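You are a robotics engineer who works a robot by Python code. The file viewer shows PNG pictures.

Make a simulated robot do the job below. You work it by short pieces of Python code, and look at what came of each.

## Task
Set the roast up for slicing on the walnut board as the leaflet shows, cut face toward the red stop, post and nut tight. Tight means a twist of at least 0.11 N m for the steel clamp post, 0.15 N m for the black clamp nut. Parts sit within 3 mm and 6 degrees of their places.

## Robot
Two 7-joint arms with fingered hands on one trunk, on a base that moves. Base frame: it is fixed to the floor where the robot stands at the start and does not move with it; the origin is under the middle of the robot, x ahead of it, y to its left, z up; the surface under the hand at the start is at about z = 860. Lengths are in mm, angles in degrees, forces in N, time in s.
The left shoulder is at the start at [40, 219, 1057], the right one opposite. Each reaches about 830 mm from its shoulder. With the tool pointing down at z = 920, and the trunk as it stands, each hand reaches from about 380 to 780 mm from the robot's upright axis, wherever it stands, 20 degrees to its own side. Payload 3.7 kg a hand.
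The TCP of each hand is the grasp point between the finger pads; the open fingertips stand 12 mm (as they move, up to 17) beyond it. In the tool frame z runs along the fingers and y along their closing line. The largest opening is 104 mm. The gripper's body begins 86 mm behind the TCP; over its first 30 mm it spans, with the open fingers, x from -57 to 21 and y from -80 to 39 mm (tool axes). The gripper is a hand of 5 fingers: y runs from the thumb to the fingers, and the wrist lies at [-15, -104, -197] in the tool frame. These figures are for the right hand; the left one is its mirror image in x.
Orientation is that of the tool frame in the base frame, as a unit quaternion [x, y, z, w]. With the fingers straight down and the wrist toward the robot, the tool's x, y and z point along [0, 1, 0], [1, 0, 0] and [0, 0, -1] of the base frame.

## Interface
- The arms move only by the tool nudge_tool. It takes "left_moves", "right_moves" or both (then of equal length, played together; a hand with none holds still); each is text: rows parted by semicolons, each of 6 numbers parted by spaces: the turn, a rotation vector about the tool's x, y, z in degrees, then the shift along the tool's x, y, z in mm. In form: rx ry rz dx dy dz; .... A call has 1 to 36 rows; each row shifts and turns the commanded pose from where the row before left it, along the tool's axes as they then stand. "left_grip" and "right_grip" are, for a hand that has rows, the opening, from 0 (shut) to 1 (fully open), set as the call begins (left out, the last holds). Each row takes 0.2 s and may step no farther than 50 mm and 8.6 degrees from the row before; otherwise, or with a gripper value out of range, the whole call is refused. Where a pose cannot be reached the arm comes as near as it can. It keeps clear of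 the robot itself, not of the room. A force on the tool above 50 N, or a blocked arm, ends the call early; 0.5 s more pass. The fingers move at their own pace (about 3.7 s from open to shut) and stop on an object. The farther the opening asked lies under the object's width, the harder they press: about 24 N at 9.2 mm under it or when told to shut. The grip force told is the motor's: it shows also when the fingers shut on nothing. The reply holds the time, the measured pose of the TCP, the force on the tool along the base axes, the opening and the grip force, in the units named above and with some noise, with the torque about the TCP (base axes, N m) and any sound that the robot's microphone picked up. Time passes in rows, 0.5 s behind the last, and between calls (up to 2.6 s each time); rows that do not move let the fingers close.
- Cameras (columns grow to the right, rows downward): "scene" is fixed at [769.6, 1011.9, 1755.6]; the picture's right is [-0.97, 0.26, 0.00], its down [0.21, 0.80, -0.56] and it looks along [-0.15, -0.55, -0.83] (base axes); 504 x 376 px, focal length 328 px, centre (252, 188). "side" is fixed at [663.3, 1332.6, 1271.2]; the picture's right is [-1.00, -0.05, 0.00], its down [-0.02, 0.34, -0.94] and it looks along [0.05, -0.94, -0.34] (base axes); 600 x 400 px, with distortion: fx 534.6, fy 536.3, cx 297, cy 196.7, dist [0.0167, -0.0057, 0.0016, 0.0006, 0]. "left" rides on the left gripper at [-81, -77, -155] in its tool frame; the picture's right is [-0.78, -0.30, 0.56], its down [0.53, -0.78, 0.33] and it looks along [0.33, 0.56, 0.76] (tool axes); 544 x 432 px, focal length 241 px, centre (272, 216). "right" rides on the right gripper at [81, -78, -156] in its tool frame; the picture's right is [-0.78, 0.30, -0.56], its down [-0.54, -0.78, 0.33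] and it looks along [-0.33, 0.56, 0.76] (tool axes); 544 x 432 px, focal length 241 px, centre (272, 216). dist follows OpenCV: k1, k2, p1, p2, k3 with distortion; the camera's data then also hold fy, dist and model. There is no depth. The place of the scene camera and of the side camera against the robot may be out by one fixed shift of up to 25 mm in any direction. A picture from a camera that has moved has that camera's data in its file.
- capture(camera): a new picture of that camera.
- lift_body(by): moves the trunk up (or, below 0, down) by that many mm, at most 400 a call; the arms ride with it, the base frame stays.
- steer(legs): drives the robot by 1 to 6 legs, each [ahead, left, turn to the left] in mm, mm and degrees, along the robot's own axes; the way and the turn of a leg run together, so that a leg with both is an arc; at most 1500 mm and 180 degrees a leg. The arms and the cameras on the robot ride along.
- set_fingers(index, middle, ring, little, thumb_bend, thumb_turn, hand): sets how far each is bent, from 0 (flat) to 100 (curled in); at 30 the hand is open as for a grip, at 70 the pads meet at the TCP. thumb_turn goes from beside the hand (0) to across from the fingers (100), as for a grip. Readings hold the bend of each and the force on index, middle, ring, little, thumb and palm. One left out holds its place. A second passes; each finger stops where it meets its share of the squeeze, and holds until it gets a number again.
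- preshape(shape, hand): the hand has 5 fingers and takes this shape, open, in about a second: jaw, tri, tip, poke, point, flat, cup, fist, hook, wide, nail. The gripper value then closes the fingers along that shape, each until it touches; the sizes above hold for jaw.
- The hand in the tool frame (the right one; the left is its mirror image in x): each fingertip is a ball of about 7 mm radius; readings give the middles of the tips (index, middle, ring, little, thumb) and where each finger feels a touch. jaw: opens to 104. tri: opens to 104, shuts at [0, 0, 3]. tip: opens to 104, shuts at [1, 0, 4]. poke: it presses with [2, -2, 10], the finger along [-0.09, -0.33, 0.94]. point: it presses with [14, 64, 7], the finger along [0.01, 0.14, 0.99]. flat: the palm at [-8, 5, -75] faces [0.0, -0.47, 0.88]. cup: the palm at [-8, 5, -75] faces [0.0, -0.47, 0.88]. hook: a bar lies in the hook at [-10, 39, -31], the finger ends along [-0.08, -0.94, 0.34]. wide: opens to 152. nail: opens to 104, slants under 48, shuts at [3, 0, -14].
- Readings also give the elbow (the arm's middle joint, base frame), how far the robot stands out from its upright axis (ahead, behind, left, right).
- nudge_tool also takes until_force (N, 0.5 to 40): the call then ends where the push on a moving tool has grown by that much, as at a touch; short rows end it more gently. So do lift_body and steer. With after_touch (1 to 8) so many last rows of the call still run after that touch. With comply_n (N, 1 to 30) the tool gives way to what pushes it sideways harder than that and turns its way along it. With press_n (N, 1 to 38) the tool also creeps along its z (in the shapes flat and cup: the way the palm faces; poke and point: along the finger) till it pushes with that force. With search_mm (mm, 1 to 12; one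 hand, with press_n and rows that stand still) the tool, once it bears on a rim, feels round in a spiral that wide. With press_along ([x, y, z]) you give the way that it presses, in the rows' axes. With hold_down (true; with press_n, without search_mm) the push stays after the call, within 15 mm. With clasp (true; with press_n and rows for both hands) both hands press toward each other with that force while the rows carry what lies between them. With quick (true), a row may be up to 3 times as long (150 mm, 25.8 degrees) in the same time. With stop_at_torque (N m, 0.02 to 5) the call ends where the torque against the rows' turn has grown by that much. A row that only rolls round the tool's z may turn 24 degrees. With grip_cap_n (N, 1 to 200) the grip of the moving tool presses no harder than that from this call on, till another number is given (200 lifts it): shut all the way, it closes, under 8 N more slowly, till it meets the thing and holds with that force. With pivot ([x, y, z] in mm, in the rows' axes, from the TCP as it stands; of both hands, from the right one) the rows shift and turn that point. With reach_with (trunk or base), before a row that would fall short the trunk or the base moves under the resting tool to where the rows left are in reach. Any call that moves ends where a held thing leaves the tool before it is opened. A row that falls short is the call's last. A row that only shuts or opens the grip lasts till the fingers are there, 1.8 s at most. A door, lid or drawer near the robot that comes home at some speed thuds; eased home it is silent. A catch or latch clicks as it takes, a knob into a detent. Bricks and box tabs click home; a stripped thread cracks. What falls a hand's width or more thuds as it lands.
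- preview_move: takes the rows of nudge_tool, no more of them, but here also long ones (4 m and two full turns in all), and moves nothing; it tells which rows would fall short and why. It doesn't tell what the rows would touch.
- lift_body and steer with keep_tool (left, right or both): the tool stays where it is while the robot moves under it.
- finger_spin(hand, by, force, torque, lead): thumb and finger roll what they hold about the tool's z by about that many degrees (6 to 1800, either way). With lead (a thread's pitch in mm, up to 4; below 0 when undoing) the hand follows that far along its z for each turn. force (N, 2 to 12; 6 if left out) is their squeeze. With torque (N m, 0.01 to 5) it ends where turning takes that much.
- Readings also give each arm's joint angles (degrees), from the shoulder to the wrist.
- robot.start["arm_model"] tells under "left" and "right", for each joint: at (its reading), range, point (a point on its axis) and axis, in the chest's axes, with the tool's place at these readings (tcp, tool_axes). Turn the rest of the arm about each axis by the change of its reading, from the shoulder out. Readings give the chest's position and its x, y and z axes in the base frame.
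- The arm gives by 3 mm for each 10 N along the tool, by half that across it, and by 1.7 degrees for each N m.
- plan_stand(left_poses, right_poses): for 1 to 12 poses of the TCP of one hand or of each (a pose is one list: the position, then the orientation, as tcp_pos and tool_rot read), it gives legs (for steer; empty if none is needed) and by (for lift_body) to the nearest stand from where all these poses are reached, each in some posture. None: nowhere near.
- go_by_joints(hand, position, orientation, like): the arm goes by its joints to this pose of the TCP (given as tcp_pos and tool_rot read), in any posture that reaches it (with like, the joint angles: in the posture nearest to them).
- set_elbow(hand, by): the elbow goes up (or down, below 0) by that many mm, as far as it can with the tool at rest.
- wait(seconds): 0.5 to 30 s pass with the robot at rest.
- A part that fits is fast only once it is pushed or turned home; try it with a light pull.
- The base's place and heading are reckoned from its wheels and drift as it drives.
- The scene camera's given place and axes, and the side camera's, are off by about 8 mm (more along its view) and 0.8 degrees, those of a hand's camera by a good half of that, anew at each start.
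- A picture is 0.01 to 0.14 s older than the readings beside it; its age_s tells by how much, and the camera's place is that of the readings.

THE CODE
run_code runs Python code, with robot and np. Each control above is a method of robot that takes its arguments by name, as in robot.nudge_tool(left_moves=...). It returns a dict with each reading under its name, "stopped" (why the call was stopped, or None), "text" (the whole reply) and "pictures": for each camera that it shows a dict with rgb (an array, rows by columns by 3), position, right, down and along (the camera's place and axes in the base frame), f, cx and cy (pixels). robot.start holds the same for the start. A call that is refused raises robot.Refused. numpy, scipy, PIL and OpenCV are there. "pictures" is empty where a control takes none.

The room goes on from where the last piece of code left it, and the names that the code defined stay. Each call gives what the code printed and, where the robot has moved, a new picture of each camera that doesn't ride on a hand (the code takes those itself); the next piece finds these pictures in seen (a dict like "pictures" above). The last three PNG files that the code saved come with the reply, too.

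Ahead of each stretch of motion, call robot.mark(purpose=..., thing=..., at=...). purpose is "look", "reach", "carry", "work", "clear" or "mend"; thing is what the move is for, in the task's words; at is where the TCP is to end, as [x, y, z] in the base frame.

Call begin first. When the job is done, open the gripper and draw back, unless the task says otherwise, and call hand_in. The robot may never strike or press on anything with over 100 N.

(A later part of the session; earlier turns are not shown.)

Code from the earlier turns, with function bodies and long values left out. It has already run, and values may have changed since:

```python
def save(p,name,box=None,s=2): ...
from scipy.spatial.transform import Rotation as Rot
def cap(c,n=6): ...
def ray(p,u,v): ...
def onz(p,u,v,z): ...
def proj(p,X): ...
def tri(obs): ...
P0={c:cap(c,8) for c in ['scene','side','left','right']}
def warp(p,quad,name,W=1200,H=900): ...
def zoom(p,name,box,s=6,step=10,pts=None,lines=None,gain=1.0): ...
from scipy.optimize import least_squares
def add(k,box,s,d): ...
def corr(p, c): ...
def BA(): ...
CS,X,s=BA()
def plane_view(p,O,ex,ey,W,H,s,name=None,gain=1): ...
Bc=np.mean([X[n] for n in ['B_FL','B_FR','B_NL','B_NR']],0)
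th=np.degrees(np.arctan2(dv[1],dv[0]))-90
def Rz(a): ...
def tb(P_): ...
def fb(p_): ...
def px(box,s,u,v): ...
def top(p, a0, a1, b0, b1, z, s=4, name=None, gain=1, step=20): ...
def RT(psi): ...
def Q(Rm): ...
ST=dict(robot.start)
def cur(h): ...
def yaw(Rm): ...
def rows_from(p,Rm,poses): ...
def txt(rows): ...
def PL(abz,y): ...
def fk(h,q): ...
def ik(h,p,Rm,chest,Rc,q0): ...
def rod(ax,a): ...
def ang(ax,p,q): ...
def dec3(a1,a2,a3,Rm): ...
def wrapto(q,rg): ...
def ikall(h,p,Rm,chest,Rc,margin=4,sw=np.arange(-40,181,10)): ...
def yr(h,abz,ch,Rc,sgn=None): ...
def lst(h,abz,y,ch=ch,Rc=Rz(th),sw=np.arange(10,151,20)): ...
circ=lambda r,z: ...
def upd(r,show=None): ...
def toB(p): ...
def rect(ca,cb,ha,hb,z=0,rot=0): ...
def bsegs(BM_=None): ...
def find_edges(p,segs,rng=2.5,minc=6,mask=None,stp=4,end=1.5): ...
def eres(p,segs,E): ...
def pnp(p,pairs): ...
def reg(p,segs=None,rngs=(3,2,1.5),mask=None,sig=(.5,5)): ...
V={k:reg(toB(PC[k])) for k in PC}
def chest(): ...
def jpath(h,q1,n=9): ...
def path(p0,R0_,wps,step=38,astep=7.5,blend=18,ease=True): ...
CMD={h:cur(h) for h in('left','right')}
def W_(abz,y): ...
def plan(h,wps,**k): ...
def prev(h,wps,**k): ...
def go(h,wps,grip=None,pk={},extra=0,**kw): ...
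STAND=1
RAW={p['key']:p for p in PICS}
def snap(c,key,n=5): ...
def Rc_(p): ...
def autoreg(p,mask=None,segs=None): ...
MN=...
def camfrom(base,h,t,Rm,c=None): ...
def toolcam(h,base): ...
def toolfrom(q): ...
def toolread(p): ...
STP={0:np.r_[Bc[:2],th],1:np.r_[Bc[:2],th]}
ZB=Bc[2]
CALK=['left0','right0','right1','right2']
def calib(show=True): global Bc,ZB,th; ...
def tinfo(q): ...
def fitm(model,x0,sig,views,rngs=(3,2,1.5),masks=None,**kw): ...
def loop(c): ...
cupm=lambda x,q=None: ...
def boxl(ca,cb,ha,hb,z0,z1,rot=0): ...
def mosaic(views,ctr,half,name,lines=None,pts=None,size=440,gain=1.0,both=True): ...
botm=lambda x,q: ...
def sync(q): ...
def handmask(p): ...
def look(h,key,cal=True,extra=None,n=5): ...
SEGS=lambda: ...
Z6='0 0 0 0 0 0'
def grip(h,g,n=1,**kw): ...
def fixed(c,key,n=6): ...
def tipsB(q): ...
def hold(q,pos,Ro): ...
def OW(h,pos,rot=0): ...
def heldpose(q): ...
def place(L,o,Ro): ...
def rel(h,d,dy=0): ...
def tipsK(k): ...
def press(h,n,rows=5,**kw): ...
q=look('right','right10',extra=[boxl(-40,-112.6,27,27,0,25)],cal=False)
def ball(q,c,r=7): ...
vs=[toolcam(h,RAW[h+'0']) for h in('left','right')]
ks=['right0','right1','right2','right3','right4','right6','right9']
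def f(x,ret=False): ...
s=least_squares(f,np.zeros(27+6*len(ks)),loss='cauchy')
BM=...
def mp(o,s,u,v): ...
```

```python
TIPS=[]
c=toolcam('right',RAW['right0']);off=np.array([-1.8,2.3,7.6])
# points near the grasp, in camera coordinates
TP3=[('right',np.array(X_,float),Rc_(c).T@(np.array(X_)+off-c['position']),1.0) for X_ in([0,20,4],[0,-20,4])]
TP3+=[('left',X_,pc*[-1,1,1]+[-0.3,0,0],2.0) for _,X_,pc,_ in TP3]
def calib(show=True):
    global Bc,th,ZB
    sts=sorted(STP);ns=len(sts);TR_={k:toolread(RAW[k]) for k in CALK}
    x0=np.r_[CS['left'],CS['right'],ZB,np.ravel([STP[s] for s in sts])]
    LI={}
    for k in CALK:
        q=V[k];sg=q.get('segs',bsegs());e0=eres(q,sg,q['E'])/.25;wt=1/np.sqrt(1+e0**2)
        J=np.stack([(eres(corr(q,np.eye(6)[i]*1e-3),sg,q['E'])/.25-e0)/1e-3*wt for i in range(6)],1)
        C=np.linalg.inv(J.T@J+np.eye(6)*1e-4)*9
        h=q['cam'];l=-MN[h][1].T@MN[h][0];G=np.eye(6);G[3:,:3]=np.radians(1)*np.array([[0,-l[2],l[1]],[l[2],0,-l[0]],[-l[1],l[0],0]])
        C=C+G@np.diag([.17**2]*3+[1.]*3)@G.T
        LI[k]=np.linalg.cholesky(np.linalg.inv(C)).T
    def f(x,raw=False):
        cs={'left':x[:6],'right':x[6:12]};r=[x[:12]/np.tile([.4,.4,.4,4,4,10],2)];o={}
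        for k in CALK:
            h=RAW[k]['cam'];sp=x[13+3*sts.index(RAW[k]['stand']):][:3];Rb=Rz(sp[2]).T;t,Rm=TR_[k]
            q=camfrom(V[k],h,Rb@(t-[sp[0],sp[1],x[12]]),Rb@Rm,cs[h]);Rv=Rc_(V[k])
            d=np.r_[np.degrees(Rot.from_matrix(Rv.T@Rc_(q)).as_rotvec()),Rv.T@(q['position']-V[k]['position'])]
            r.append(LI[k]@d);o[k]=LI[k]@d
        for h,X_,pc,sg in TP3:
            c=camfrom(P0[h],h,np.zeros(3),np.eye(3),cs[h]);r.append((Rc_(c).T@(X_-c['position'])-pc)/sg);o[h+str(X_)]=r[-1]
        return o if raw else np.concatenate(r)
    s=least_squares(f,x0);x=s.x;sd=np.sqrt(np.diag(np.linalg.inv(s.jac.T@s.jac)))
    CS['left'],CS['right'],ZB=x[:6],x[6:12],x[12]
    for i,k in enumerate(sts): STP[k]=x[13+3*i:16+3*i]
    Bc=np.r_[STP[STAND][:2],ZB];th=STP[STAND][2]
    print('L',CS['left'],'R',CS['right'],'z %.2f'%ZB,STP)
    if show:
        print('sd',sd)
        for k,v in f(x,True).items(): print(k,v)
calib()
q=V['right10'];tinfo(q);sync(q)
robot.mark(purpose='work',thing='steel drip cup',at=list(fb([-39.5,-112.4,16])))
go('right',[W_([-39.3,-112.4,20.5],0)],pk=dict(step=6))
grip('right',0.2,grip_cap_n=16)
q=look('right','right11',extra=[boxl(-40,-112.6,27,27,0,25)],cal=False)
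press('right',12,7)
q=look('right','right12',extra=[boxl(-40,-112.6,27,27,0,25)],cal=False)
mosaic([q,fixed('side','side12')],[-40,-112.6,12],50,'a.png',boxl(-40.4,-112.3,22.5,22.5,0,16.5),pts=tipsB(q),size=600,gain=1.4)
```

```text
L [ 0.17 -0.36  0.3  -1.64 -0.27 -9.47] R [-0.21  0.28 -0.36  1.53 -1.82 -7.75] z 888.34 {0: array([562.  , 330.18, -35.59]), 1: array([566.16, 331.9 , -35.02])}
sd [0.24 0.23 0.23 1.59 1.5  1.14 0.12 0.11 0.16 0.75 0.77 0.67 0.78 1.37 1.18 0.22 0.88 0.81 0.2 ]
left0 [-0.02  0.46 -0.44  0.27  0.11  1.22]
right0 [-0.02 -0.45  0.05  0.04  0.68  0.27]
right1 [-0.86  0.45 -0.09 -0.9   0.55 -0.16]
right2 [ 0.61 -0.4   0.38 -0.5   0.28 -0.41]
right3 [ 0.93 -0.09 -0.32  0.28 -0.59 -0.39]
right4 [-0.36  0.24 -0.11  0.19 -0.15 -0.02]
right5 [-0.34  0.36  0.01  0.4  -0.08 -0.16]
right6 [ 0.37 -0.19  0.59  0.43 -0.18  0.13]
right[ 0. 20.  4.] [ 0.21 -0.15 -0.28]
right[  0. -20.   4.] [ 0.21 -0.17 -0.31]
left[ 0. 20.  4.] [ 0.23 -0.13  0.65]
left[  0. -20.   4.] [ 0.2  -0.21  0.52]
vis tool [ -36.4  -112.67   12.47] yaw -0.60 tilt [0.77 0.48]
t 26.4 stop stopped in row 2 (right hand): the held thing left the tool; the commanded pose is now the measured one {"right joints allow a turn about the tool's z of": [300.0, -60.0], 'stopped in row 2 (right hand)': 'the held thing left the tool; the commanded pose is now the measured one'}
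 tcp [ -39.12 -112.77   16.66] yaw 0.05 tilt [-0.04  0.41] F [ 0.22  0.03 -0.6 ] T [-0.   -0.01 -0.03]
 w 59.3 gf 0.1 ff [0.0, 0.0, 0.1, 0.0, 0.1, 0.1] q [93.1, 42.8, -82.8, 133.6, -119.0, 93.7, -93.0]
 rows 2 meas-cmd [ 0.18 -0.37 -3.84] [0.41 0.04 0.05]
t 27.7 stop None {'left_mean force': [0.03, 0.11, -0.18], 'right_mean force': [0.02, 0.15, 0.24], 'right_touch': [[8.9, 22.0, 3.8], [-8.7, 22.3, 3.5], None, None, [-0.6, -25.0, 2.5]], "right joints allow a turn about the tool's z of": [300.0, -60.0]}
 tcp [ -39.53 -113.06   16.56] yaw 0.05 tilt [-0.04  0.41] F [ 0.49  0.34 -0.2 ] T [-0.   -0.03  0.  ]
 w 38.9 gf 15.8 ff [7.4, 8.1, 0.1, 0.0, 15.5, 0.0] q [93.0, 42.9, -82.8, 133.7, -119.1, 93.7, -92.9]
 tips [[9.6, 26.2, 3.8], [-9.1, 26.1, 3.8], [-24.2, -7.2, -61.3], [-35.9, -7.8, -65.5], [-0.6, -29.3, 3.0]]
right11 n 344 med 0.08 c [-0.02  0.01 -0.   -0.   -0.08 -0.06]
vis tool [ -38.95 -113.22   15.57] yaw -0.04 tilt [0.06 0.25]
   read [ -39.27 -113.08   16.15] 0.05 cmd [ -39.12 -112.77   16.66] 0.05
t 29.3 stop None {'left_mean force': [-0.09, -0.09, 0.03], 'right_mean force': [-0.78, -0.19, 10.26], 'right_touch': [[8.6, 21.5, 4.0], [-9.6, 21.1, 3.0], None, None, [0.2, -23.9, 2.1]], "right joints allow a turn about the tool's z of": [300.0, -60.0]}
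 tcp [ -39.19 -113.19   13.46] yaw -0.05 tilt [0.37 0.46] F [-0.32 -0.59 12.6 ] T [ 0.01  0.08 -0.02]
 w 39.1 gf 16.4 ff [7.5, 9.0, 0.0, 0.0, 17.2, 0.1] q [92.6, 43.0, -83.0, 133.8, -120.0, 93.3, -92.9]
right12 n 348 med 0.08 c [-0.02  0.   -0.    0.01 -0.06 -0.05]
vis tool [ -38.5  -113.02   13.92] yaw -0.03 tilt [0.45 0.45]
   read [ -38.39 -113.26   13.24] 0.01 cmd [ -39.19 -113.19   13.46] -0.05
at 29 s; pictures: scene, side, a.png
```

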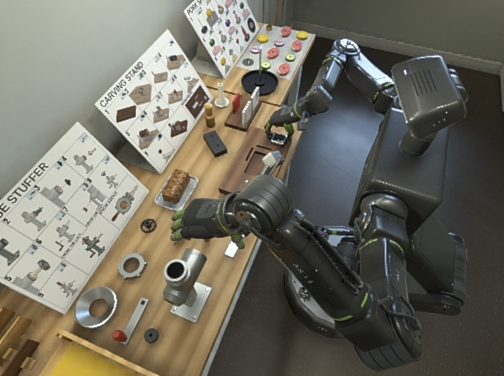

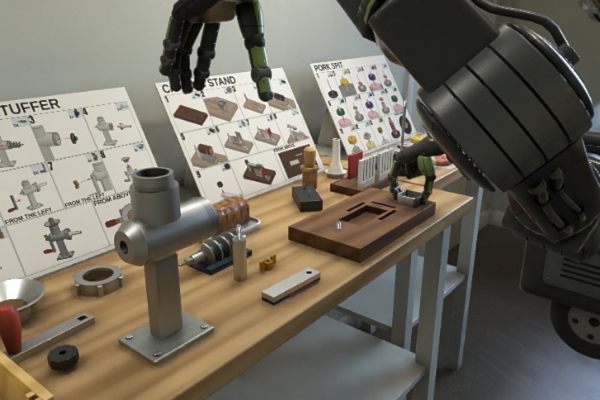

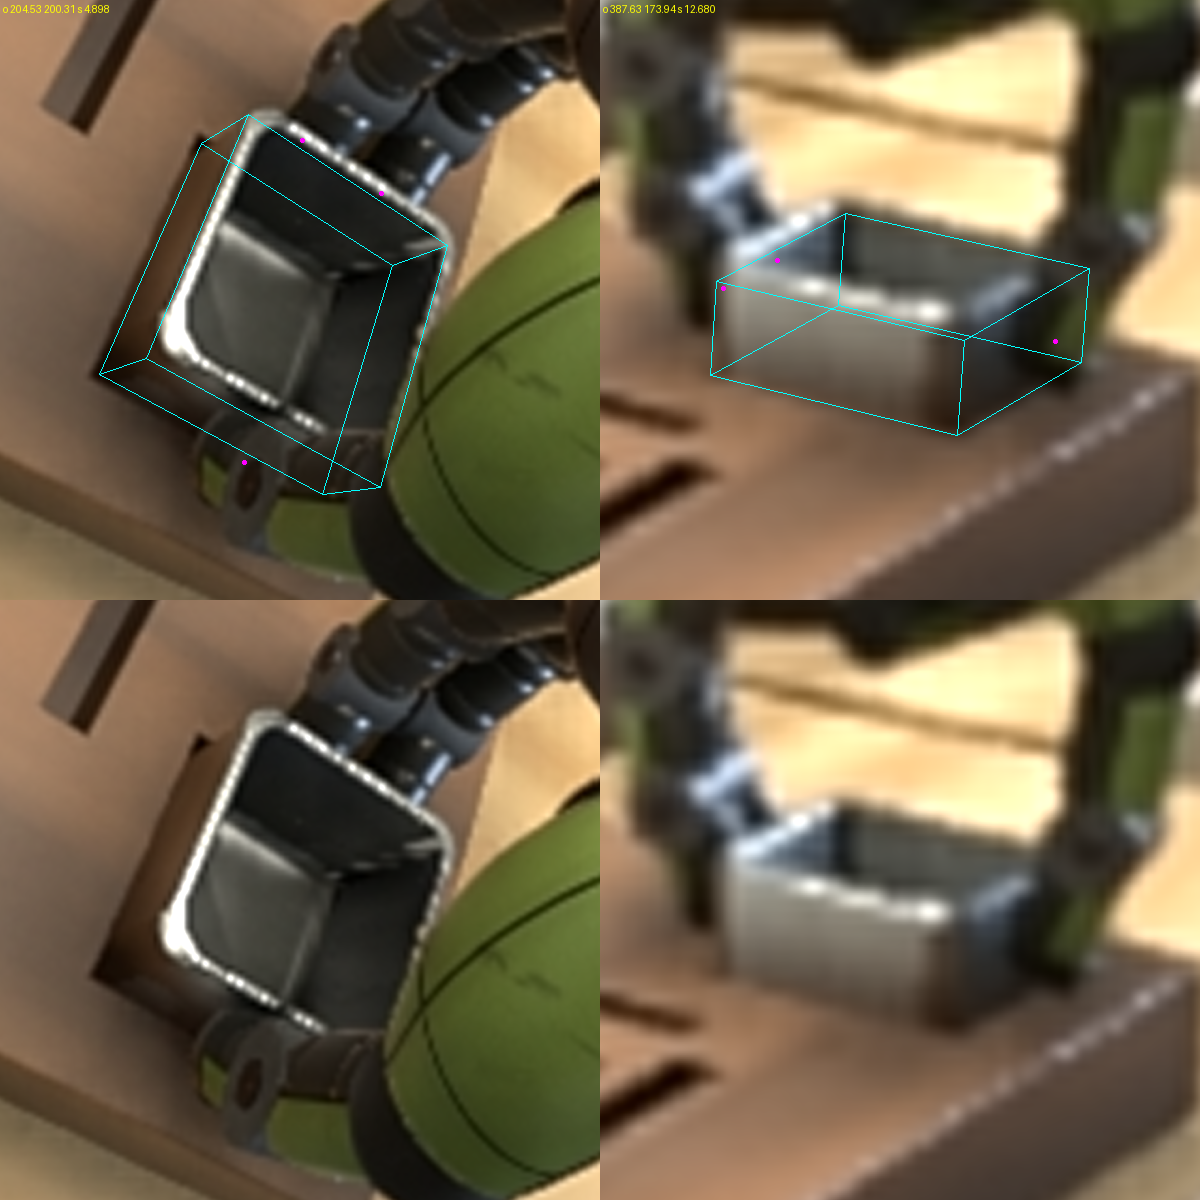

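```python
def boxedges(q,o,Ro,ha,hb,z0,z1,bottom=True):
    c=[np.array(o)+Ro@v for v in [(ha,hb,0),(ha,-hb,0),(-ha,-hb,0),(-ha,hb,0),(ha,hb,0)]];up=Ro[:,2]
    ns=[Ro[:,0],-Ro[:,1],-Ro[:,0],Ro[:,1]];vis=q.setdefault('_vis',{}).setdefault((round(ha/15),round(hb/15),FITID),[(q['position']-c[i])@ns[i]>25 for i in range(4)])
    S=[(c[i]+up*z1,c[i+1]+up*z1) for i in range(4)]
    if bottom: S+=[(c[i]+up*z0,c[i+1]+up*z0) for i in range(4) if vis[i]]
    S+=[(c[i]+up*z0,c[i]+up*z1) for i in range(4) if vis[i]!=vis[i-1]]
    return np.array(S)
FITID=0
plm=lambda x,q:boxedges(q,[x[0],x[1],0],Rz(x[2]),x[3],x[4],x[5],x[6])
vs=[V[k] for k in ['side0','scene0','left0','right0','right1','right2','right3','right4','right6']]
xp=fitm(plm,[176.7,-34,49,24.5,51.5,-28,-5],[3,3,3,2,2,5,5],vs,rngs=(2.5,2,1.5))
mosaic([V['side0'],V['right1'],V['right3']],[176,-34,-15],70,'a.png',lambda q:plm(xp,q))
mosaic([V['side0']],[-80,150,-20],70,'b.png',[rect(0,0,80,150,-27.5)],size=600,gain=1.6)
edm=lambda x,q:np.array([[(x[0]-3*x[1],-300,x[2]),(x[0]+3*x[1],300,x[2])]])
fitm(edm,[-100,0,-28],[3,3,5],[V[k] for k in ['side0','scene0','left0','right0','right1']],rngs=(2.5,2,1.5))
```

```text
fit [177.18 -33.45  49.56  24.94  51.75 -29.13  -5.04] n [22, 18, 46, 60, 41, 78, 92, 68, 71] med 0.14
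fit [-97.91   0.44 -30.51] n [46, 34, 70, 0, 50] med 0.14
at 29 s; pictures: a.png, b.png
```

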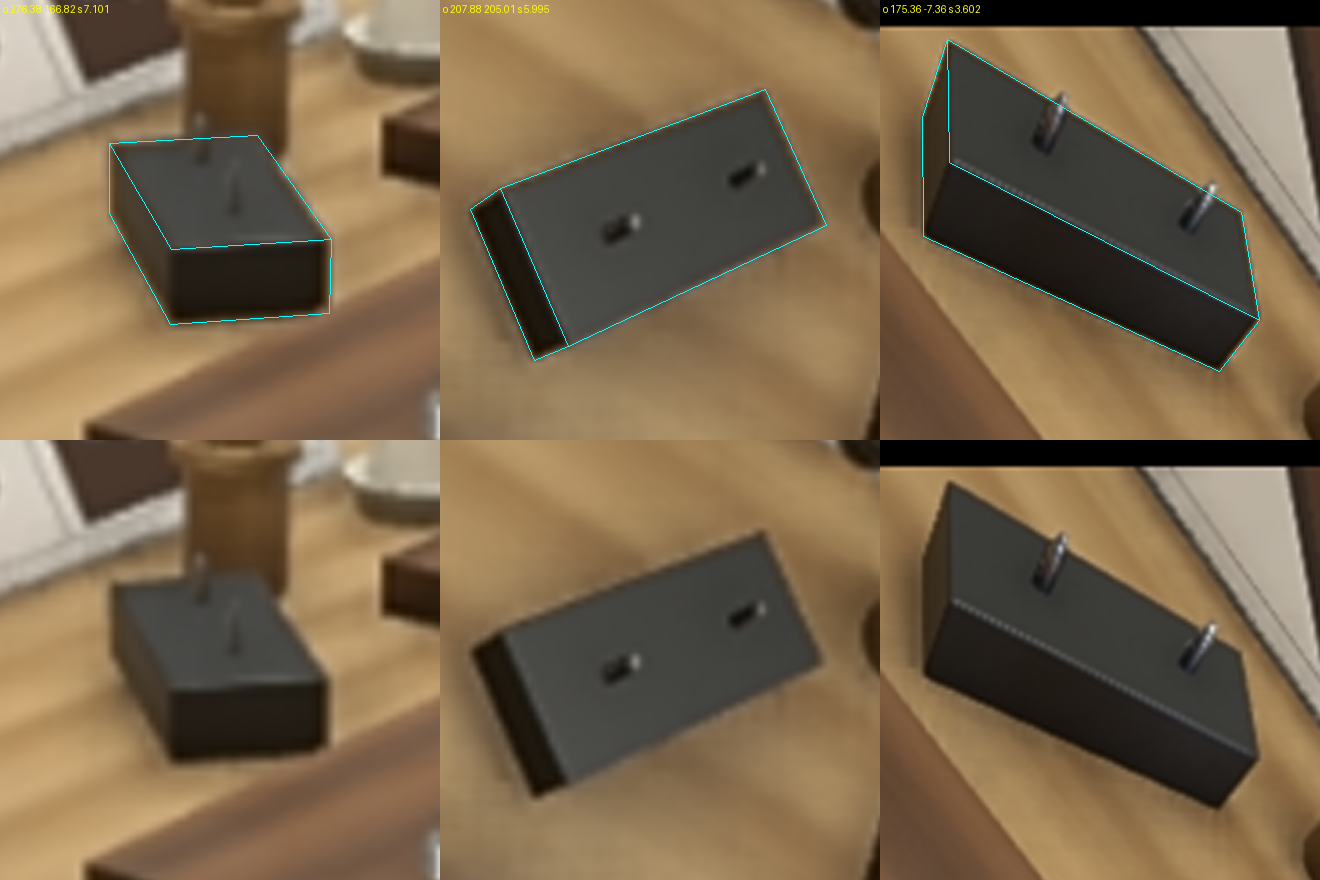

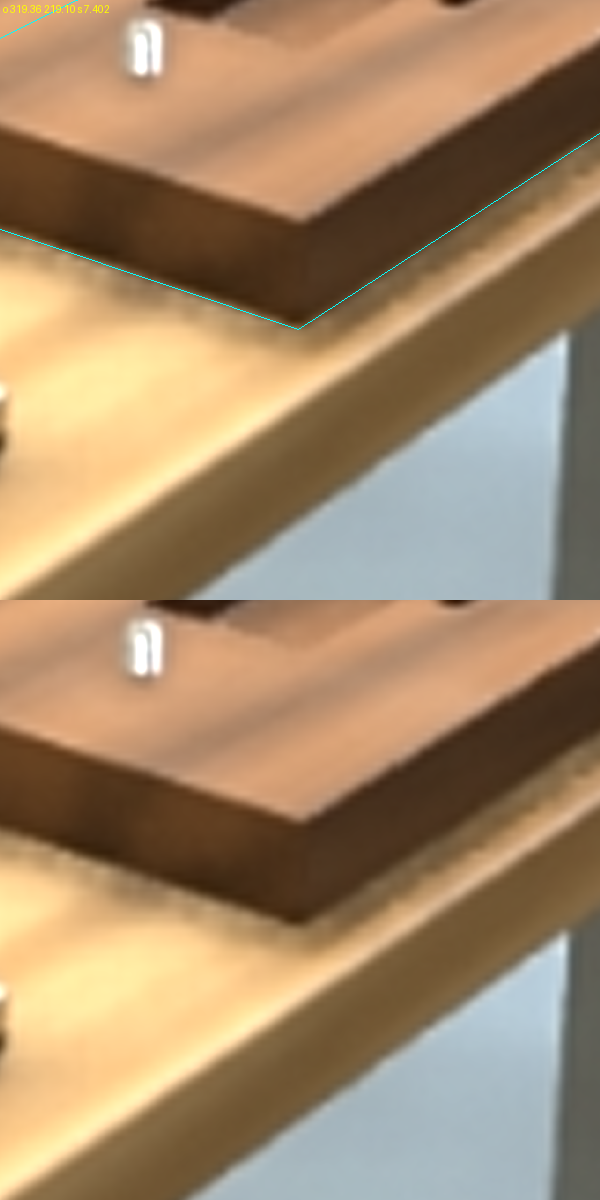

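```python
ZT=-29.7
def vsegs(q,plate=True):
    S=[bsegs(),edm([-97.9,0.44,-30.5],q)*[1,1.8,1]+[0,240,0]*np.array([0,1,0])]
    if plate: S.append(loop(rect(xp[0],xp[1],xp[3],xp[4],xp[6],xp[2])))
    return np.concatenate(S)
t,Rm=toolread(RAW['left1']);p=camfrom(RAW['left1'],'left',tb(t),Rz(th).T@Rm)
sg=np.concatenate([bsegs(),loop(rect(xp[0],xp[1],xp[3],xp[4],xp[6],xp[2]))])
V['left1']=reg(p,sg,rngs=(4,3,2,1.5),sig=(.25,2));V['left1']['segs']=sg;print(V['left1']['info'])
def circ(c,r,z,n=24): return [np.array([c[0]+r*np.cos(t),c[1]+r*np.sin(t),z]) for t in np.linspace(0,2*np.pi,n+1)]
def cyl(q,c,r,z0,z1,Ro=np.eye(3),o=np.zeros(3)):
    cp=Ro.T@(q['position']-o);d=cp[:2]-np.array(c[:2]);D=np.linalg.norm(d);a0=np.arctan2(d[1],d[0]);da=np.arccos(min(1,r/D))
    L=[[[c[0]+r*np.cos(a0+s*da),c[1]+r*np.sin(a0+s*da),z] for z in(z0,z1)] for s in(1,-1)]
    return place(L+[circ(c,r,z0),circ(c,r,z1)],o,Ro)
print(tri([(V['side0'],*px((160,120),4,315,421)),(V['scene0'],*px((70,160),5,667,320)),(V['left0'],*px((180,80),7,436,600)),(V['left1'],386,198)]))
pp=[45.5,315]
mosaic([V['side0'],V['left0'],V['left1']],[*pp,15],62,'a.png',lambda q:cyl(q,pp,10,ZT,42)+cyl(q,pp,4,42,64))
mosaic([V['side0'],V['left0'],V['right1']],[0,100,8],22,'b.png',lambda q:cyl(q,[0,100],4,0,13))
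print('barrel',tri([(V['scene0'],*px((70,160),5,645,460)),(V['left1'],655/2,482/2),(V['side0'],*px((160,120),4,170,310))]))
c,Rc=chest();lst('left',[45,315,110],0,c,Rc,sw=[50,70,90,110]);jpath('left',[100,58,-72,116,74,-86,52])
```

```text
n 60 med 0.06 c [ 0.05  1.31  0.07 -7.66 -1.6  10.62]
(array([ 45.39, 315.35,  63.83]), [array([-0.1,  0.4]), array([-0.6,  0.5]), array([-0.5, -0.4]), array([ 2.3, -0.2])])
barrel (array([ -2.66, 422.71, 150.59]), [array([-2.3, -0.9]), array([-0.2,  2.7]), array([2.9, 0.4])])
left [45, 315, 110] 0
    50 [  63.   55.  -25.  111.   62. -106.   34.] [-213.  473.  102.]
    50 [  63.   55.  -25.  111. -118.  106. -146.] [-213.  473.  102.]
    70 [ 85.  67. -57. 111.  73. -90.  40.] [-250.  505.  169.]
    70 [  85.   67.  -57.  111. -107.   90. -140.] [-250.  505.  169.]
    90 [ 128.   69. -109.  111.   83.  -74.   44.] [-283.  510.  245.]
    90 [ 128.   69. -109.  111.  -97.   74. -136.] [-283.  510.  245.]
    90 [-52. 111.  71. 111.  83. -74.  44.] [-283.  510.  245.]
    90 [ -52.  111.   71.  111.  -97.   74. -136.] [-283.  510.  245.]
    110 [-23. 121.  32. 111.  93. -57.  44.] [-307.  487.  322.]
    110 [ -23.  121.   32.  111.  -86.   57. -136.] [-307.  487.  322.]
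[-64. 428. 303.] wrist [-168.  446.  500.] elbow [-398.  499.  325.]
[-71. 464. 260.] wrist [-176.  488.  456.] elbow [-411.  519.  283.]
[-65. 475. 213.] wrist [-169.  508.  408.] elbow [-409.  532.  240.]
[-48. 461. 171.] wrist [-149.  506.  365.] elbow [-391.  538.  202.]
[-23. 427. 140.] wrist [-121.  481.  333.] elbow [-361.  538.  174.]
[  3. 378. 122.] wrist [-93. 436. 316.] elbow [-322.  531.  159.]
[ 25. 321. 117.] wrist [-72. 376. 311.] elbow [-280.  518.  160.]
[ 39. 263. 121.] wrist [-65. 309. 314.] elbow [-241.  500.  177.]
[ 45. 212. 130.] wrist [-71. 242. 319.] elbow [-209.  476.  208.]
at 29 s; pictures: a.png, b.png
```

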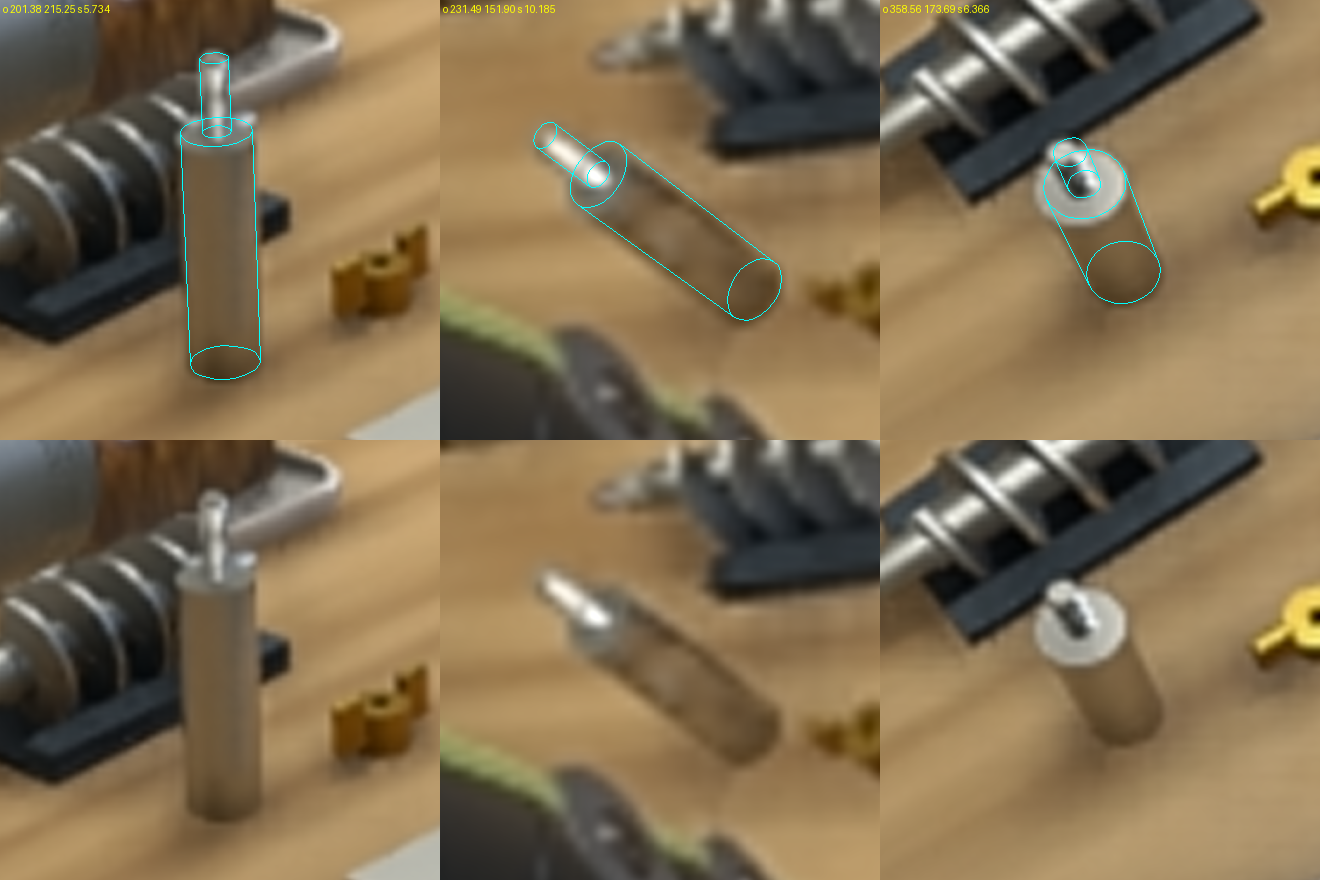

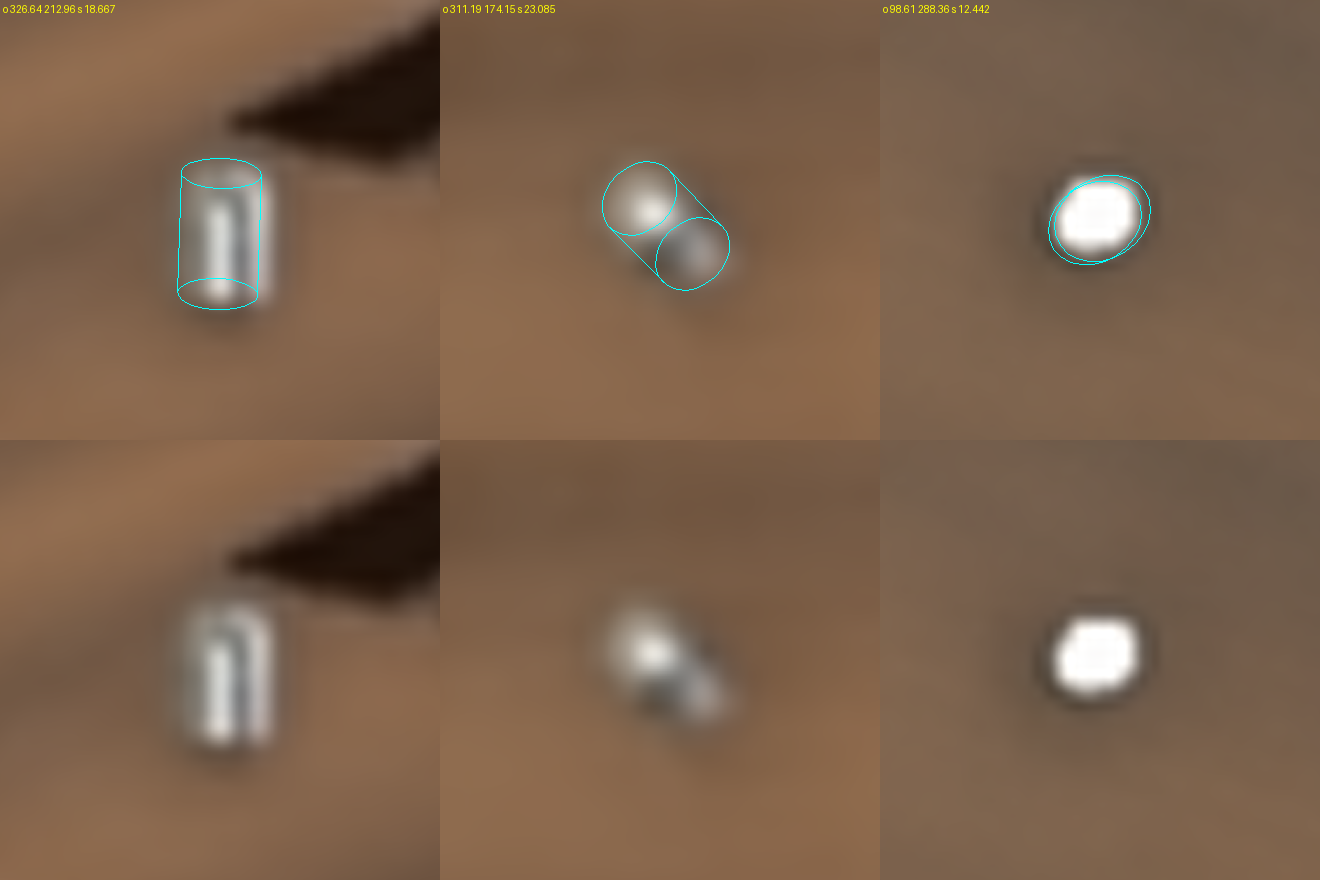

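```python
def segd(P_,A,B):
    A,B=np.array(A,float),np.array(B,float);t=np.clip((P_-A)@(B-A)/((B-A)@(B-A)),0,1);return np.linalg.norm(P_-A-t[:,None]*(B-A),axis=1)
OBST={'barrel':([0,435,135],[0,535,135],42),'hopper':([2,497,130],[2,497,185],36),'col':([2,497,-30],[2,497,130],25),
      'spit':([140,-400,-30],[140,-400,185],8),'tamper':([238,-125,-30],[238,-125,62],22),'horn':([245,-247,-30],[245,-247,68],12),'crank':([120,640,-20],[120,640,30],16)}
def spheres(h,t,Rm,elbow=None):
    s=1 if h=='right' else -1
    L=[([0,50,0],14),([0,-50,0],14),([-30,55,-10],20),([0,55,-40],20),([-35,45,-50],24),([0,-45,-50],22),([-15,10,-85],42),([-15,-40,-115],42),([-15,-75,-160],45),([-15,-104,-197],62),([85,-85,-165],32)]
    Pn=[t+Rm@(np.array(p_)*[s,1,1]) for p_,_ in L];r=[x for _,x in L]
    if elbow is not None:
        w=Pn[9]
        for u in(.25,.5,.75,1): Pn.append(w+(elbow-w)*u);r.append(55)
    return np.array(Pn),np.array(r)
def clear(h,t,Rm,elbow=None):
    Pn,r=spheres(h,t,Rm,elbow);d={k:(segd(Pn,A,B)-r-rr) for k,(A,B,rr) in OBST.items()};k=min(d,key=lambda k:d[k].min())
    return k,int(d[k].argmin()),round(d[k].min())
def jclear(h,q1,n=11):
    c,Rc=chest();q0=np.array(ST[h+'_joint angles']);o=[]
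    for u in np.linspace(0,1,n):
        p,Rm,pts=fk(h,q0+(np.array(q1)-q0)*u);o.append(clear(h,tb(Rc@p+c),Rz(th).T@Rc@Rm,tb(Rc@pts[3]+c))[2])
    return o
for abz,y in [([20,280,200],0),([0,280,170],0),([-20,290,160],0),([30,300,230],0),([-10,290,170],15)]:
    for s_,q1,e in ikall('left',*W_(abz,y),c,Rc,sw=[60,70,80]):
        if q1[5]<0 and q1[1]<90: print(abz,y,s_,np.round(q1),jclear('left',q1))
for y in(-15,0,15,30):
    for z in (35,70,110):
        o=[(s_,clear('left',np.array([45,315,z]),RT(y),tb(e))) for s_,q1,e in ikall('left',*W_([45,315,z],y),c,Rc,sw=[60,80]) if q1[5]<0 and q1[1]<90];print(y,z,o)
```

```text
[20, 280, 200] 0 60 [  95.   57.  -49.  108.   77. -108.   44.] [78, 46, 19, -6, -30, -47, -35, -19, 15, 58, 102]
[20, 280, 200] 0 70 [ 107.   61.  -66.  108.   83. -100.   45.] [78, 47, 20, -6, -33, -44, -29, -11, 25, 64, 102]
[20, 280, 200] 0 80 [124.  63. -87. 108.  88. -91.  46.] [78, 47, 19, -10, -40, -40, -24, 3, 40, 74, 102]
[0, 280, 170] 0 60 [  87.   60.  -44.  116.   77. -107.   47.] [78, 45, 16, -9, -29, -35, -45, -36, 0, 40, 82]
[0, 280, 170] 0 70 [101.  65. -62. 116.  82. -99.  48.] [78, 46, 18, -8, -31, -35, -42, -29, 8, 46, 82]
[0, 280, 170] 0 80 [121.  67. -86. 116.  87. -90.  49.] [78, 46, 18, -10, -35, -37, -39, -13, 23, 56, 82]
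[-20, 290, 160] 0 60 [  84.   64.  -41.  120.   79. -107.   47.] [78, 46, 18, -6, -23, -26, -40, -44, -13, 25, 63]
[-20, 290, 160] 0 70 [101.  70. -62. 120.  83. -98.  49.] [78, 47, 20, -4, -24, -28, -39, -38, -6, 30, 63]
[-20, 290, 160] 0 80 [125.  72. -91. 120.  88. -89.  49.] [78, 47, 20, -5, -27, -29, -44, -24, 11, 41, 63]
[30, 300, 230] 0 60 [ 102.   57.  -54.  100.   79. -107.   39.] [78, 50, 26, -1, -25, -50, -33, -4, 25, 65, 109]
[30, 300, 230] 0 70 [115.  60. -72. 100.  85. -99.  40.] [78, 50, 25, -2, -27, -53, -28, 1, 34, 72, 109]
[30, 300, 230] 0 80 [130.  61. -92. 100.  91. -91.  40.] [78, 49, 23, -7, -37, -39, -15, 13, 48, 81, 109]
[-10, 290, 170] 15 70 [ 101.   63.  -61.  118.   77. -109.   63.] [78, 43, 16, -5, -19, -31, -50, -51, -16, 20, 55]
[-10, 290, 170] 15 80 [ 119.   66.  -83.  118.   82. -100.   65.] [78, 44, 16, -7, -23, -37, -55, -35, 0, 30, 55]
-15 35 [(60, ('barrel', 7, 13)), (80, ('barrel', 7, 13))]
-15 70 [(60, ('barrel', 7, 24)), (80, ('barrel', 7, 24))]
-15 110 [(60, ('barrel', 5, 47)), (80, ('barrel', 5, 47))]
0 35 [(60, ('barrel', 7, 22)), (80, ('barrel', 7, 22))]
0 70 [(60, ('barrel', 7, 32)), (80, ('barrel', 7, 32))]
0 110 [(60, ('barrel', 6, 49)), (80, ('barrel', 6, 49))]
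15 35 [(60, ('barrel', 6, 32)), (80, ('barrel', 6, 32))]
15 70 [(60, ('barrel', 6, 32)), (80, ('barrel', 6, 32))]
15 110 [(60, ('barrel', 6, 46)), (80, ('barrel', 6, 46))]
30 35 [(80, ('barrel', 6, 29))]
30 70 [(80, ('barrel', 4, 30))]
30 110 [(80, ('barrel', 4, 32))]
at 29 s; pictures: none, as the robot has not moved
```

```python
def sols(h,abz,y,c,Rc,sg,sw=np.arange(30,171,10),Rm=None):
    return [(s_,q1,e) for s_,q1,e in ikall(h,fb(abz),RT(th+y) if Rm is None else Rm,c,Rc,sw=sw) if q1[5]*sg>0 and q1[1]<90]
c,Rc=chest()
for dz in(0,70,130):
    c2=c+[0,0,dz];print('dz',dz)
    for h,abz,y,sg in [('left',[177,-33,-5],49.6,-1),('left',[177,-33,60],49.6,-1),('left',[45,315,35],5,-1),('left',[0,100,70],0,-1),('left',[210,190,5],0,-1),('left',[-45,290,-15],-180,-1),('left',[-45,290,80],-180,-1),('left',[0,60,90],-180,-1),('right',[0,-66,80],-90,1),('right',[172,-224,70],0,1),('right',[112,-266,70],0,1)]:
        S=sols(h,abz,y,c2,Rc,sg);print('  ',h,abz,y,[int(s_[0]) for s_ in S],np.round(S[len(S)//2][1]) if S else '')
old=ST['chest position'];ST['chest position']=list(c+[0,0,100])
for abz,y in [([20,280,230],0),([-20,280,230],0),([-40,290,200],0),([0,290,260],0)]:
    for s_,q1,e in sols('left',abz,y,c+[0,0,100],Rc,-1,sw=[60,80]): print(abz,y,s_,np.round(q1),jclear('left',q1))
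ST['chest position']=old
```

```text
dz 0
   left [177, -33, -5] 49.6 [50, 60, 70, 80, 90, 100, 110, 120, 130] [ 92. -14. -89.  37.  54. -99.  99.]
   left [177, -33, 60] 49.6 [60, 70, 80, 90, 100, 110, 120, 130] [ 101.  -16.  -94.   32.   65. -100.   94.]
   left [45, 315, 35] 5 [40, 50, 60, 70, 80, 90, 100] [ 63.  67. -45. 117.  61. -88.  47.]
   left [0, 100, 70] 0 [70, 80, 90, 100, 110, 120, 130, 140] [ 123.   38. -107.  123.   77.  -76.   88.]
   left [210, 190, 5] 0 [30, 40, 50, 60, 70, 80, 90, 100, 110, 120, 130] [ 86.  36. -77.  77.  60. -72.  44.]
   left [-45, 290, -15] -180 [110, 120] [ 120.   43. -133.   90.  134. -100. -146.]
   left [-45, 290, 80] -180 [120] [ 131.   41. -134.   87.  141. -111. -146.]
   left [0, 60, 90] -180 [120, 130] [ 120.    7. -124.   62.  157. -108. -134.]
   right [0, -66, 80] -90 [130, 140, 150, 160] [ 136.   -5. -131.   84.  -53.   96.  -31.]
   right [172, -224, 70] 0 [30, 40, 50, 60, 70, 80, 90, 100, 110, 120, 130] [  94.   40.  -77.   83. -113.   77. -139.]
   right [112, -266, 70] 0 [30, 40, 50, 60, 70, 80, 90, 100, 110, 120] [  93.   53.  -76.   98. -111.   79. -137.]
dz 70
   left [177, -33, -5] 49.6 [50, 60, 70, 80, 90, 100, 110, 120, 130] [ 85. -15. -92.  36.  52. -93. 102.]
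   left [177, -33, 60] 49.6 [50, 60, 70, 80, 90, 100, 110, 120, 130] [ 92. -14. -89.  37.  54. -99.  99.]
   left [45, 315, 35] 5 [30, 40, 50, 60, 70, 80, 90, 100, 110] [ 45.  65. -37. 118.  52. -82.  47.]
   left [0, 100, 70] 0 [70, 80, 90, 100, 110, 120, 130, 140] [ 115.   37. -112.  126.   64.  -74.   96.]
   left [210, 190, 5] 0 [30, 40, 50, 60, 70, 80, 90, 100, 110, 120, 130] [ 78.  36. -78.  77.  54. -66.  46.]
   left [-45, 290, -15] -180 [100, 110, 120, 130] [ 109.   44. -131.   89.  128.  -94. -146.]
   left [-45, 290, 80] -180 [110, 120] [ 123.   43. -134.   90.  136. -103. -146.]
   left [0, 60, 90] -180 [100, 110, 120, 130] [ 110.   10. -117.   66.  146. -102. -130.]
   right [0, -66, 80] -90 [120, 130, 140, 150, 160] [ 125.   -3. -127.   87.  -62.   95.  -22.]
   right [172, -224, 70] 0 [30, 40, 50, 60, 70, 80, 90, 100, 110, 120, 130] [  85.   41.  -77.   85. -120.   72. -136.]
   right [112, -266, 70] 0 [30, 40, 50, 60, 70, 80, 90, 100, 110, 120] [  82.   54.  -74.  101. -119.   74. -134.]
dz 130
   left [177, -33, -5] 49.6 [60, 70, 80, 90, 100, 110] [ 79. -18. -96.  29.  51. -87. 103.]
   left [177, -33, 60] 49.6 [50, 60, 70, 80, 90, 100, 110, 120, 130] [ 86. -15. -92.  36.  52. -94. 102.]
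   left [45, 315, 35] 5 [30, 40, 50, 60, 70, 80, 90, 100, 110] [ 33.  63. -34. 116.  44. -76.  47.]
   left [0, 100, 70] 0 [50, 60, 70, 80, 90, 100, 110, 120, 130, 140] [  97.   39. -105.  126.   51.  -80.   95.]
   left [210, 190, 5] 0 [30, 40, 50, 60, 70, 80, 90, 100, 110, 120, 130] [ 72.  34. -78.  74.  49. -60.  48.]
   left [-45, 290, -15] -180 [90, 100, 110, 120, 130] [  92.   46. -116.   86.  117.  -95. -144.]
   left [-45, 290, 80] -180 [100, 110, 120] [ 107.   48. -119.   90.  125. -103. -141.]
   left [0, 60, 90] -180 [90, 100, 110, 120, 130, 140] [ 104.   10. -119.   67.  143.  -97. -132.]
   right [0, -66, 80] -90 [110, 120, 130, 140, 150] [ 113.   -1. -124.   88.  -72.   96.  -15.]
   right [172, -224, 70] 0 [30, 40, 50, 60, 70, 80, 90, 100, 110, 120, 130] [  77.   41.  -77.   85. -125.   67. -134.]
   right [112, -266, 70] 0 [30, 40, 50, 60, 70, 80, 90, 100, 110, 120] [  72.   54.  -72.  101. -126.   69. -133.]
[20, 280, 230] 0 60 [  77.   59.  -40.  116.   70. -104.   45.] [175, 139, 104, 69, 35, 7, 1, 24, 43, 76, 118]
[20, 280, 230] 0 80 [109.  68. -81. 116.  80. -87.  50.] [175, 141, 106, 69, 34, 8, 12, 37, 58, 88, 118]
[-20, 280, 230] 0 60 [  75.   63.  -36.  124.   75. -106.   49.] [175, 140, 106, 73, 43, 21, 16, 32, 43, 69, 105]
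[-20, 280, 230] 0 80 [115.  72. -84. 124.  83. -88.  53.] [175, 142, 109, 75, 42, 19, 22, 39, 56, 81, 105]
[-40, 290, 200] 0 60 [  61.   67.  -26.  130.   74. -104.   49.] [175, 139, 104, 72, 43, 21, 15, 22, 25, 45, 76]
[-40, 290, 200] 0 80 [111.  78. -84. 130.  81. -86.  53.] [175, 142, 109, 75, 42, 16, 11, 23, 31, 53, 76]
[0, 290, 260] 0 60 [  84.   62.  -42.  116.   76. -106.   45.] [175, 143, 111, 80, 50, 27, 19, 35, 60, 87, 124]
[0, 290, 260] 0 80 [121.  70. -88. 116.  86. -89.  48.] [175, 144, 112, 78, 46, 23, 27, 54, 74, 99, 124]
at 29 s; pictures: none, as the robot has not moved
```

```python
robot.mark(purpose='clear',thing='steel drip cup',at=list(fb([-10,-260,170])))
sync(V['right12']);p0=CMD['right']
rows=[np.array([0,0,0,0,0,-3.5]),np.zeros(6)]+plan('right',[W_([-38,-113,52],0),W_([-10,-260,55],0)],step=30,blend=8)
upd(robot.nudge_tool(right_moves=txt(rows),right_grip=0.6),'right');CMD['right']=W_([-10,-260,55],0)
robot.mark(purpose='reach',thing='steel clamp post',at=list(fb([45,315,35])))
upd(robot.lift_body(by=120),'left')
CMD={h:cur(h) for h in CMD}
c,Rc=chest();print(tb(c))
for abz,y in [([-20,280,280],0),([-20,280,300],5),([0,280,300],0)]:
    for s_,q1,e in sols('left',abz,y,c,Rc,-1,sw=[70,80]): print(abz,y,s_,np.round(q1),jclear('left',q1))
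q=look('right','right13',extra=[boxl(-40,-112.6,27,27,0,25)])
mosaic([q,fixed('side','side13')],[-40,-112.6,12],50,'a.png',boxl(-40.4,-112.3,22.5,22.5,0,19.5),size=500,gain=1.2,both=False)
```

```text
t 31.7 stop None {"right joints allow a turn about the tool's z of": [310.0, -30.0]}
 tcp [ -10.62 -260.95   53.16] yaw 0.05 tilt [-0.66  0.22] F [ 0.28 -0.05 -0.7 ] T [-0.04  0.02  0.04]
 w 62.8 gf 0.0 ff [0.0, 0.1, 0.1, 0.0, 0.0, 0.0] q [93.1, 69.0, -75.5, 127.0, -108.8, 82.7, -123.6]
t 33.7 stop None {}
 tcp [-61.1  430.   421.66] yaw -1.39 tilt [-0.16 -0.05] F [-0.66 -0.46  0.2 ] T [ 0.01 -0.   -0.01]
 w 103.6 gf 0.0 ff [0.0, 0.1, 0.0, 0.1, 0.0, 0.1] q [9.9, 117.3, 28.4, 90.3, 114.2, -88.5, 12.9]
[-439.01    6.89  289.36]
[-20, 280, 280] 0 70 [100.  68. -61. 121.  83. -99.  51.] [195, 164, 133, 102, 73, 52, 48, 64, 87, 111, 140]
[-20, 280, 280] 0 80 [123.  70. -88. 121.  88. -90.  52.] [195, 164, 132, 99, 68, 49, 52, 75, 95, 118, 140]
[-20, 280, 300] 5 70 [ 105.   65.  -63.  119.   83. -103.   56.] [195, 164, 133, 102, 73, 53, 51, 69, 96, 122, 153]
[-20, 280, 300] 5 80 [125.  68. -87. 119.  88. -95.  56.] [195, 164, 132, 99, 69, 52, 57, 81, 105, 129, 153]
[0, 280, 300] 0 70 [104.  65. -64. 115.  83. -99.  48.] [195, 164, 133, 102, 72, 51, 49, 69, 99, 127, 160]
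[0, 280, 300] 0 80 [123.  67. -87. 115.  88. -91.  49.] [195, 164, 132, 99, 68, 49, 55, 82, 109, 135, 160]
right13 n 182 med 0.07 c [-0.12 -0.02 -0.09  0.25 -0.97 -0.1 ]
vis tool [  -7.3  -260.43  173.62] yaw 0.01 tilt [-1.39  0.06]
   read [ -10.14 -260.1   173.13] 0.01 cmd [  -9.33 -260.17  172.56] 0.05
at 34 s; pictures: scene, side, a.png
```

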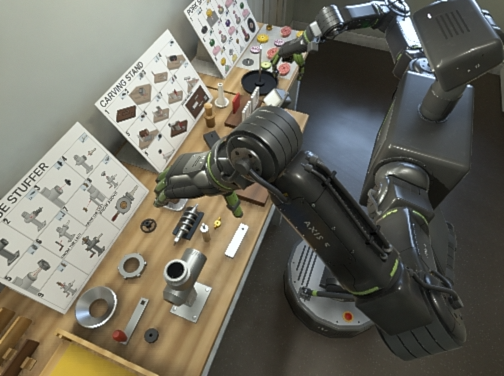

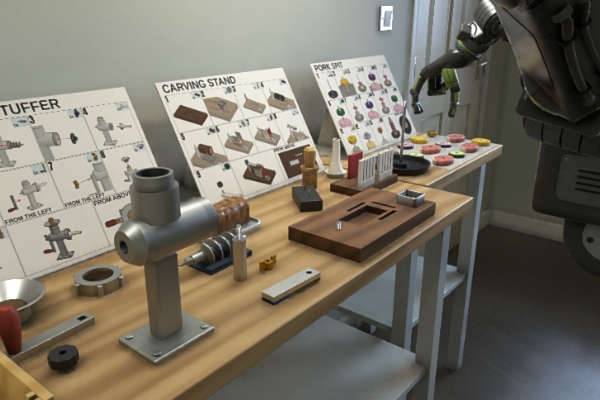

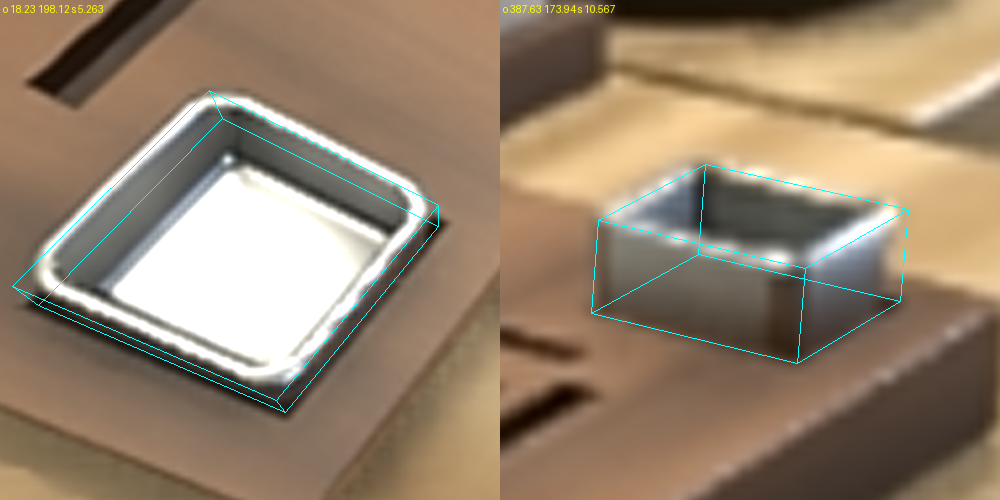

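```python
pL2=snap('left','left2')
t,Rm=W_([-10,280,295],5)
q1=sols('left',[-10,280,295],5,c,Rc,-1,sw=[75])[0][1];print(q1,jclear('left',q1))
r=upd(robot.go_by_joints(hand='left',position=[float(x) for x in t],orientation=[float(x) for x in Q(Rm)],like=[float(x) for x in q1]),'left');CMD['left']=(t,Rm)
pL3=snap('left','left3')
zoom(pL3,'a.png',(0,0,544,432),2,step=40,lines=list(bsegs())+cyl(pL3,pp,10,ZT,42))
zoom(pL2,'b.png',(0,0,544,432),2,step=40,lines=list(bsegs())+cyl(pL2,pp,10,ZT,42))
```

```text
[112.    66.2  -73.25 117.72  83.75 -98.46  55.37] [195, 163, 131, 99, 68, 48, 48, 68, 95, 122, 150]
t 38.4 stop None {}
 tcp [ -9.84 279.83 294.46] yaw 5.12 tilt [-0.26 -0.01] F [-0.41 -0.29 -0.5 ] T [0.07 0.01 0.02]
 w 103.7 gf 0.0 ff [0.0, 0.1, 0.0, 0.0, 0.1, 0.0] q [108.9, 65.7, -68.7, 117.8, 83.4, -100.7, 55.3]
at 38 s; pictures: scene, side, a.png, b.png
```

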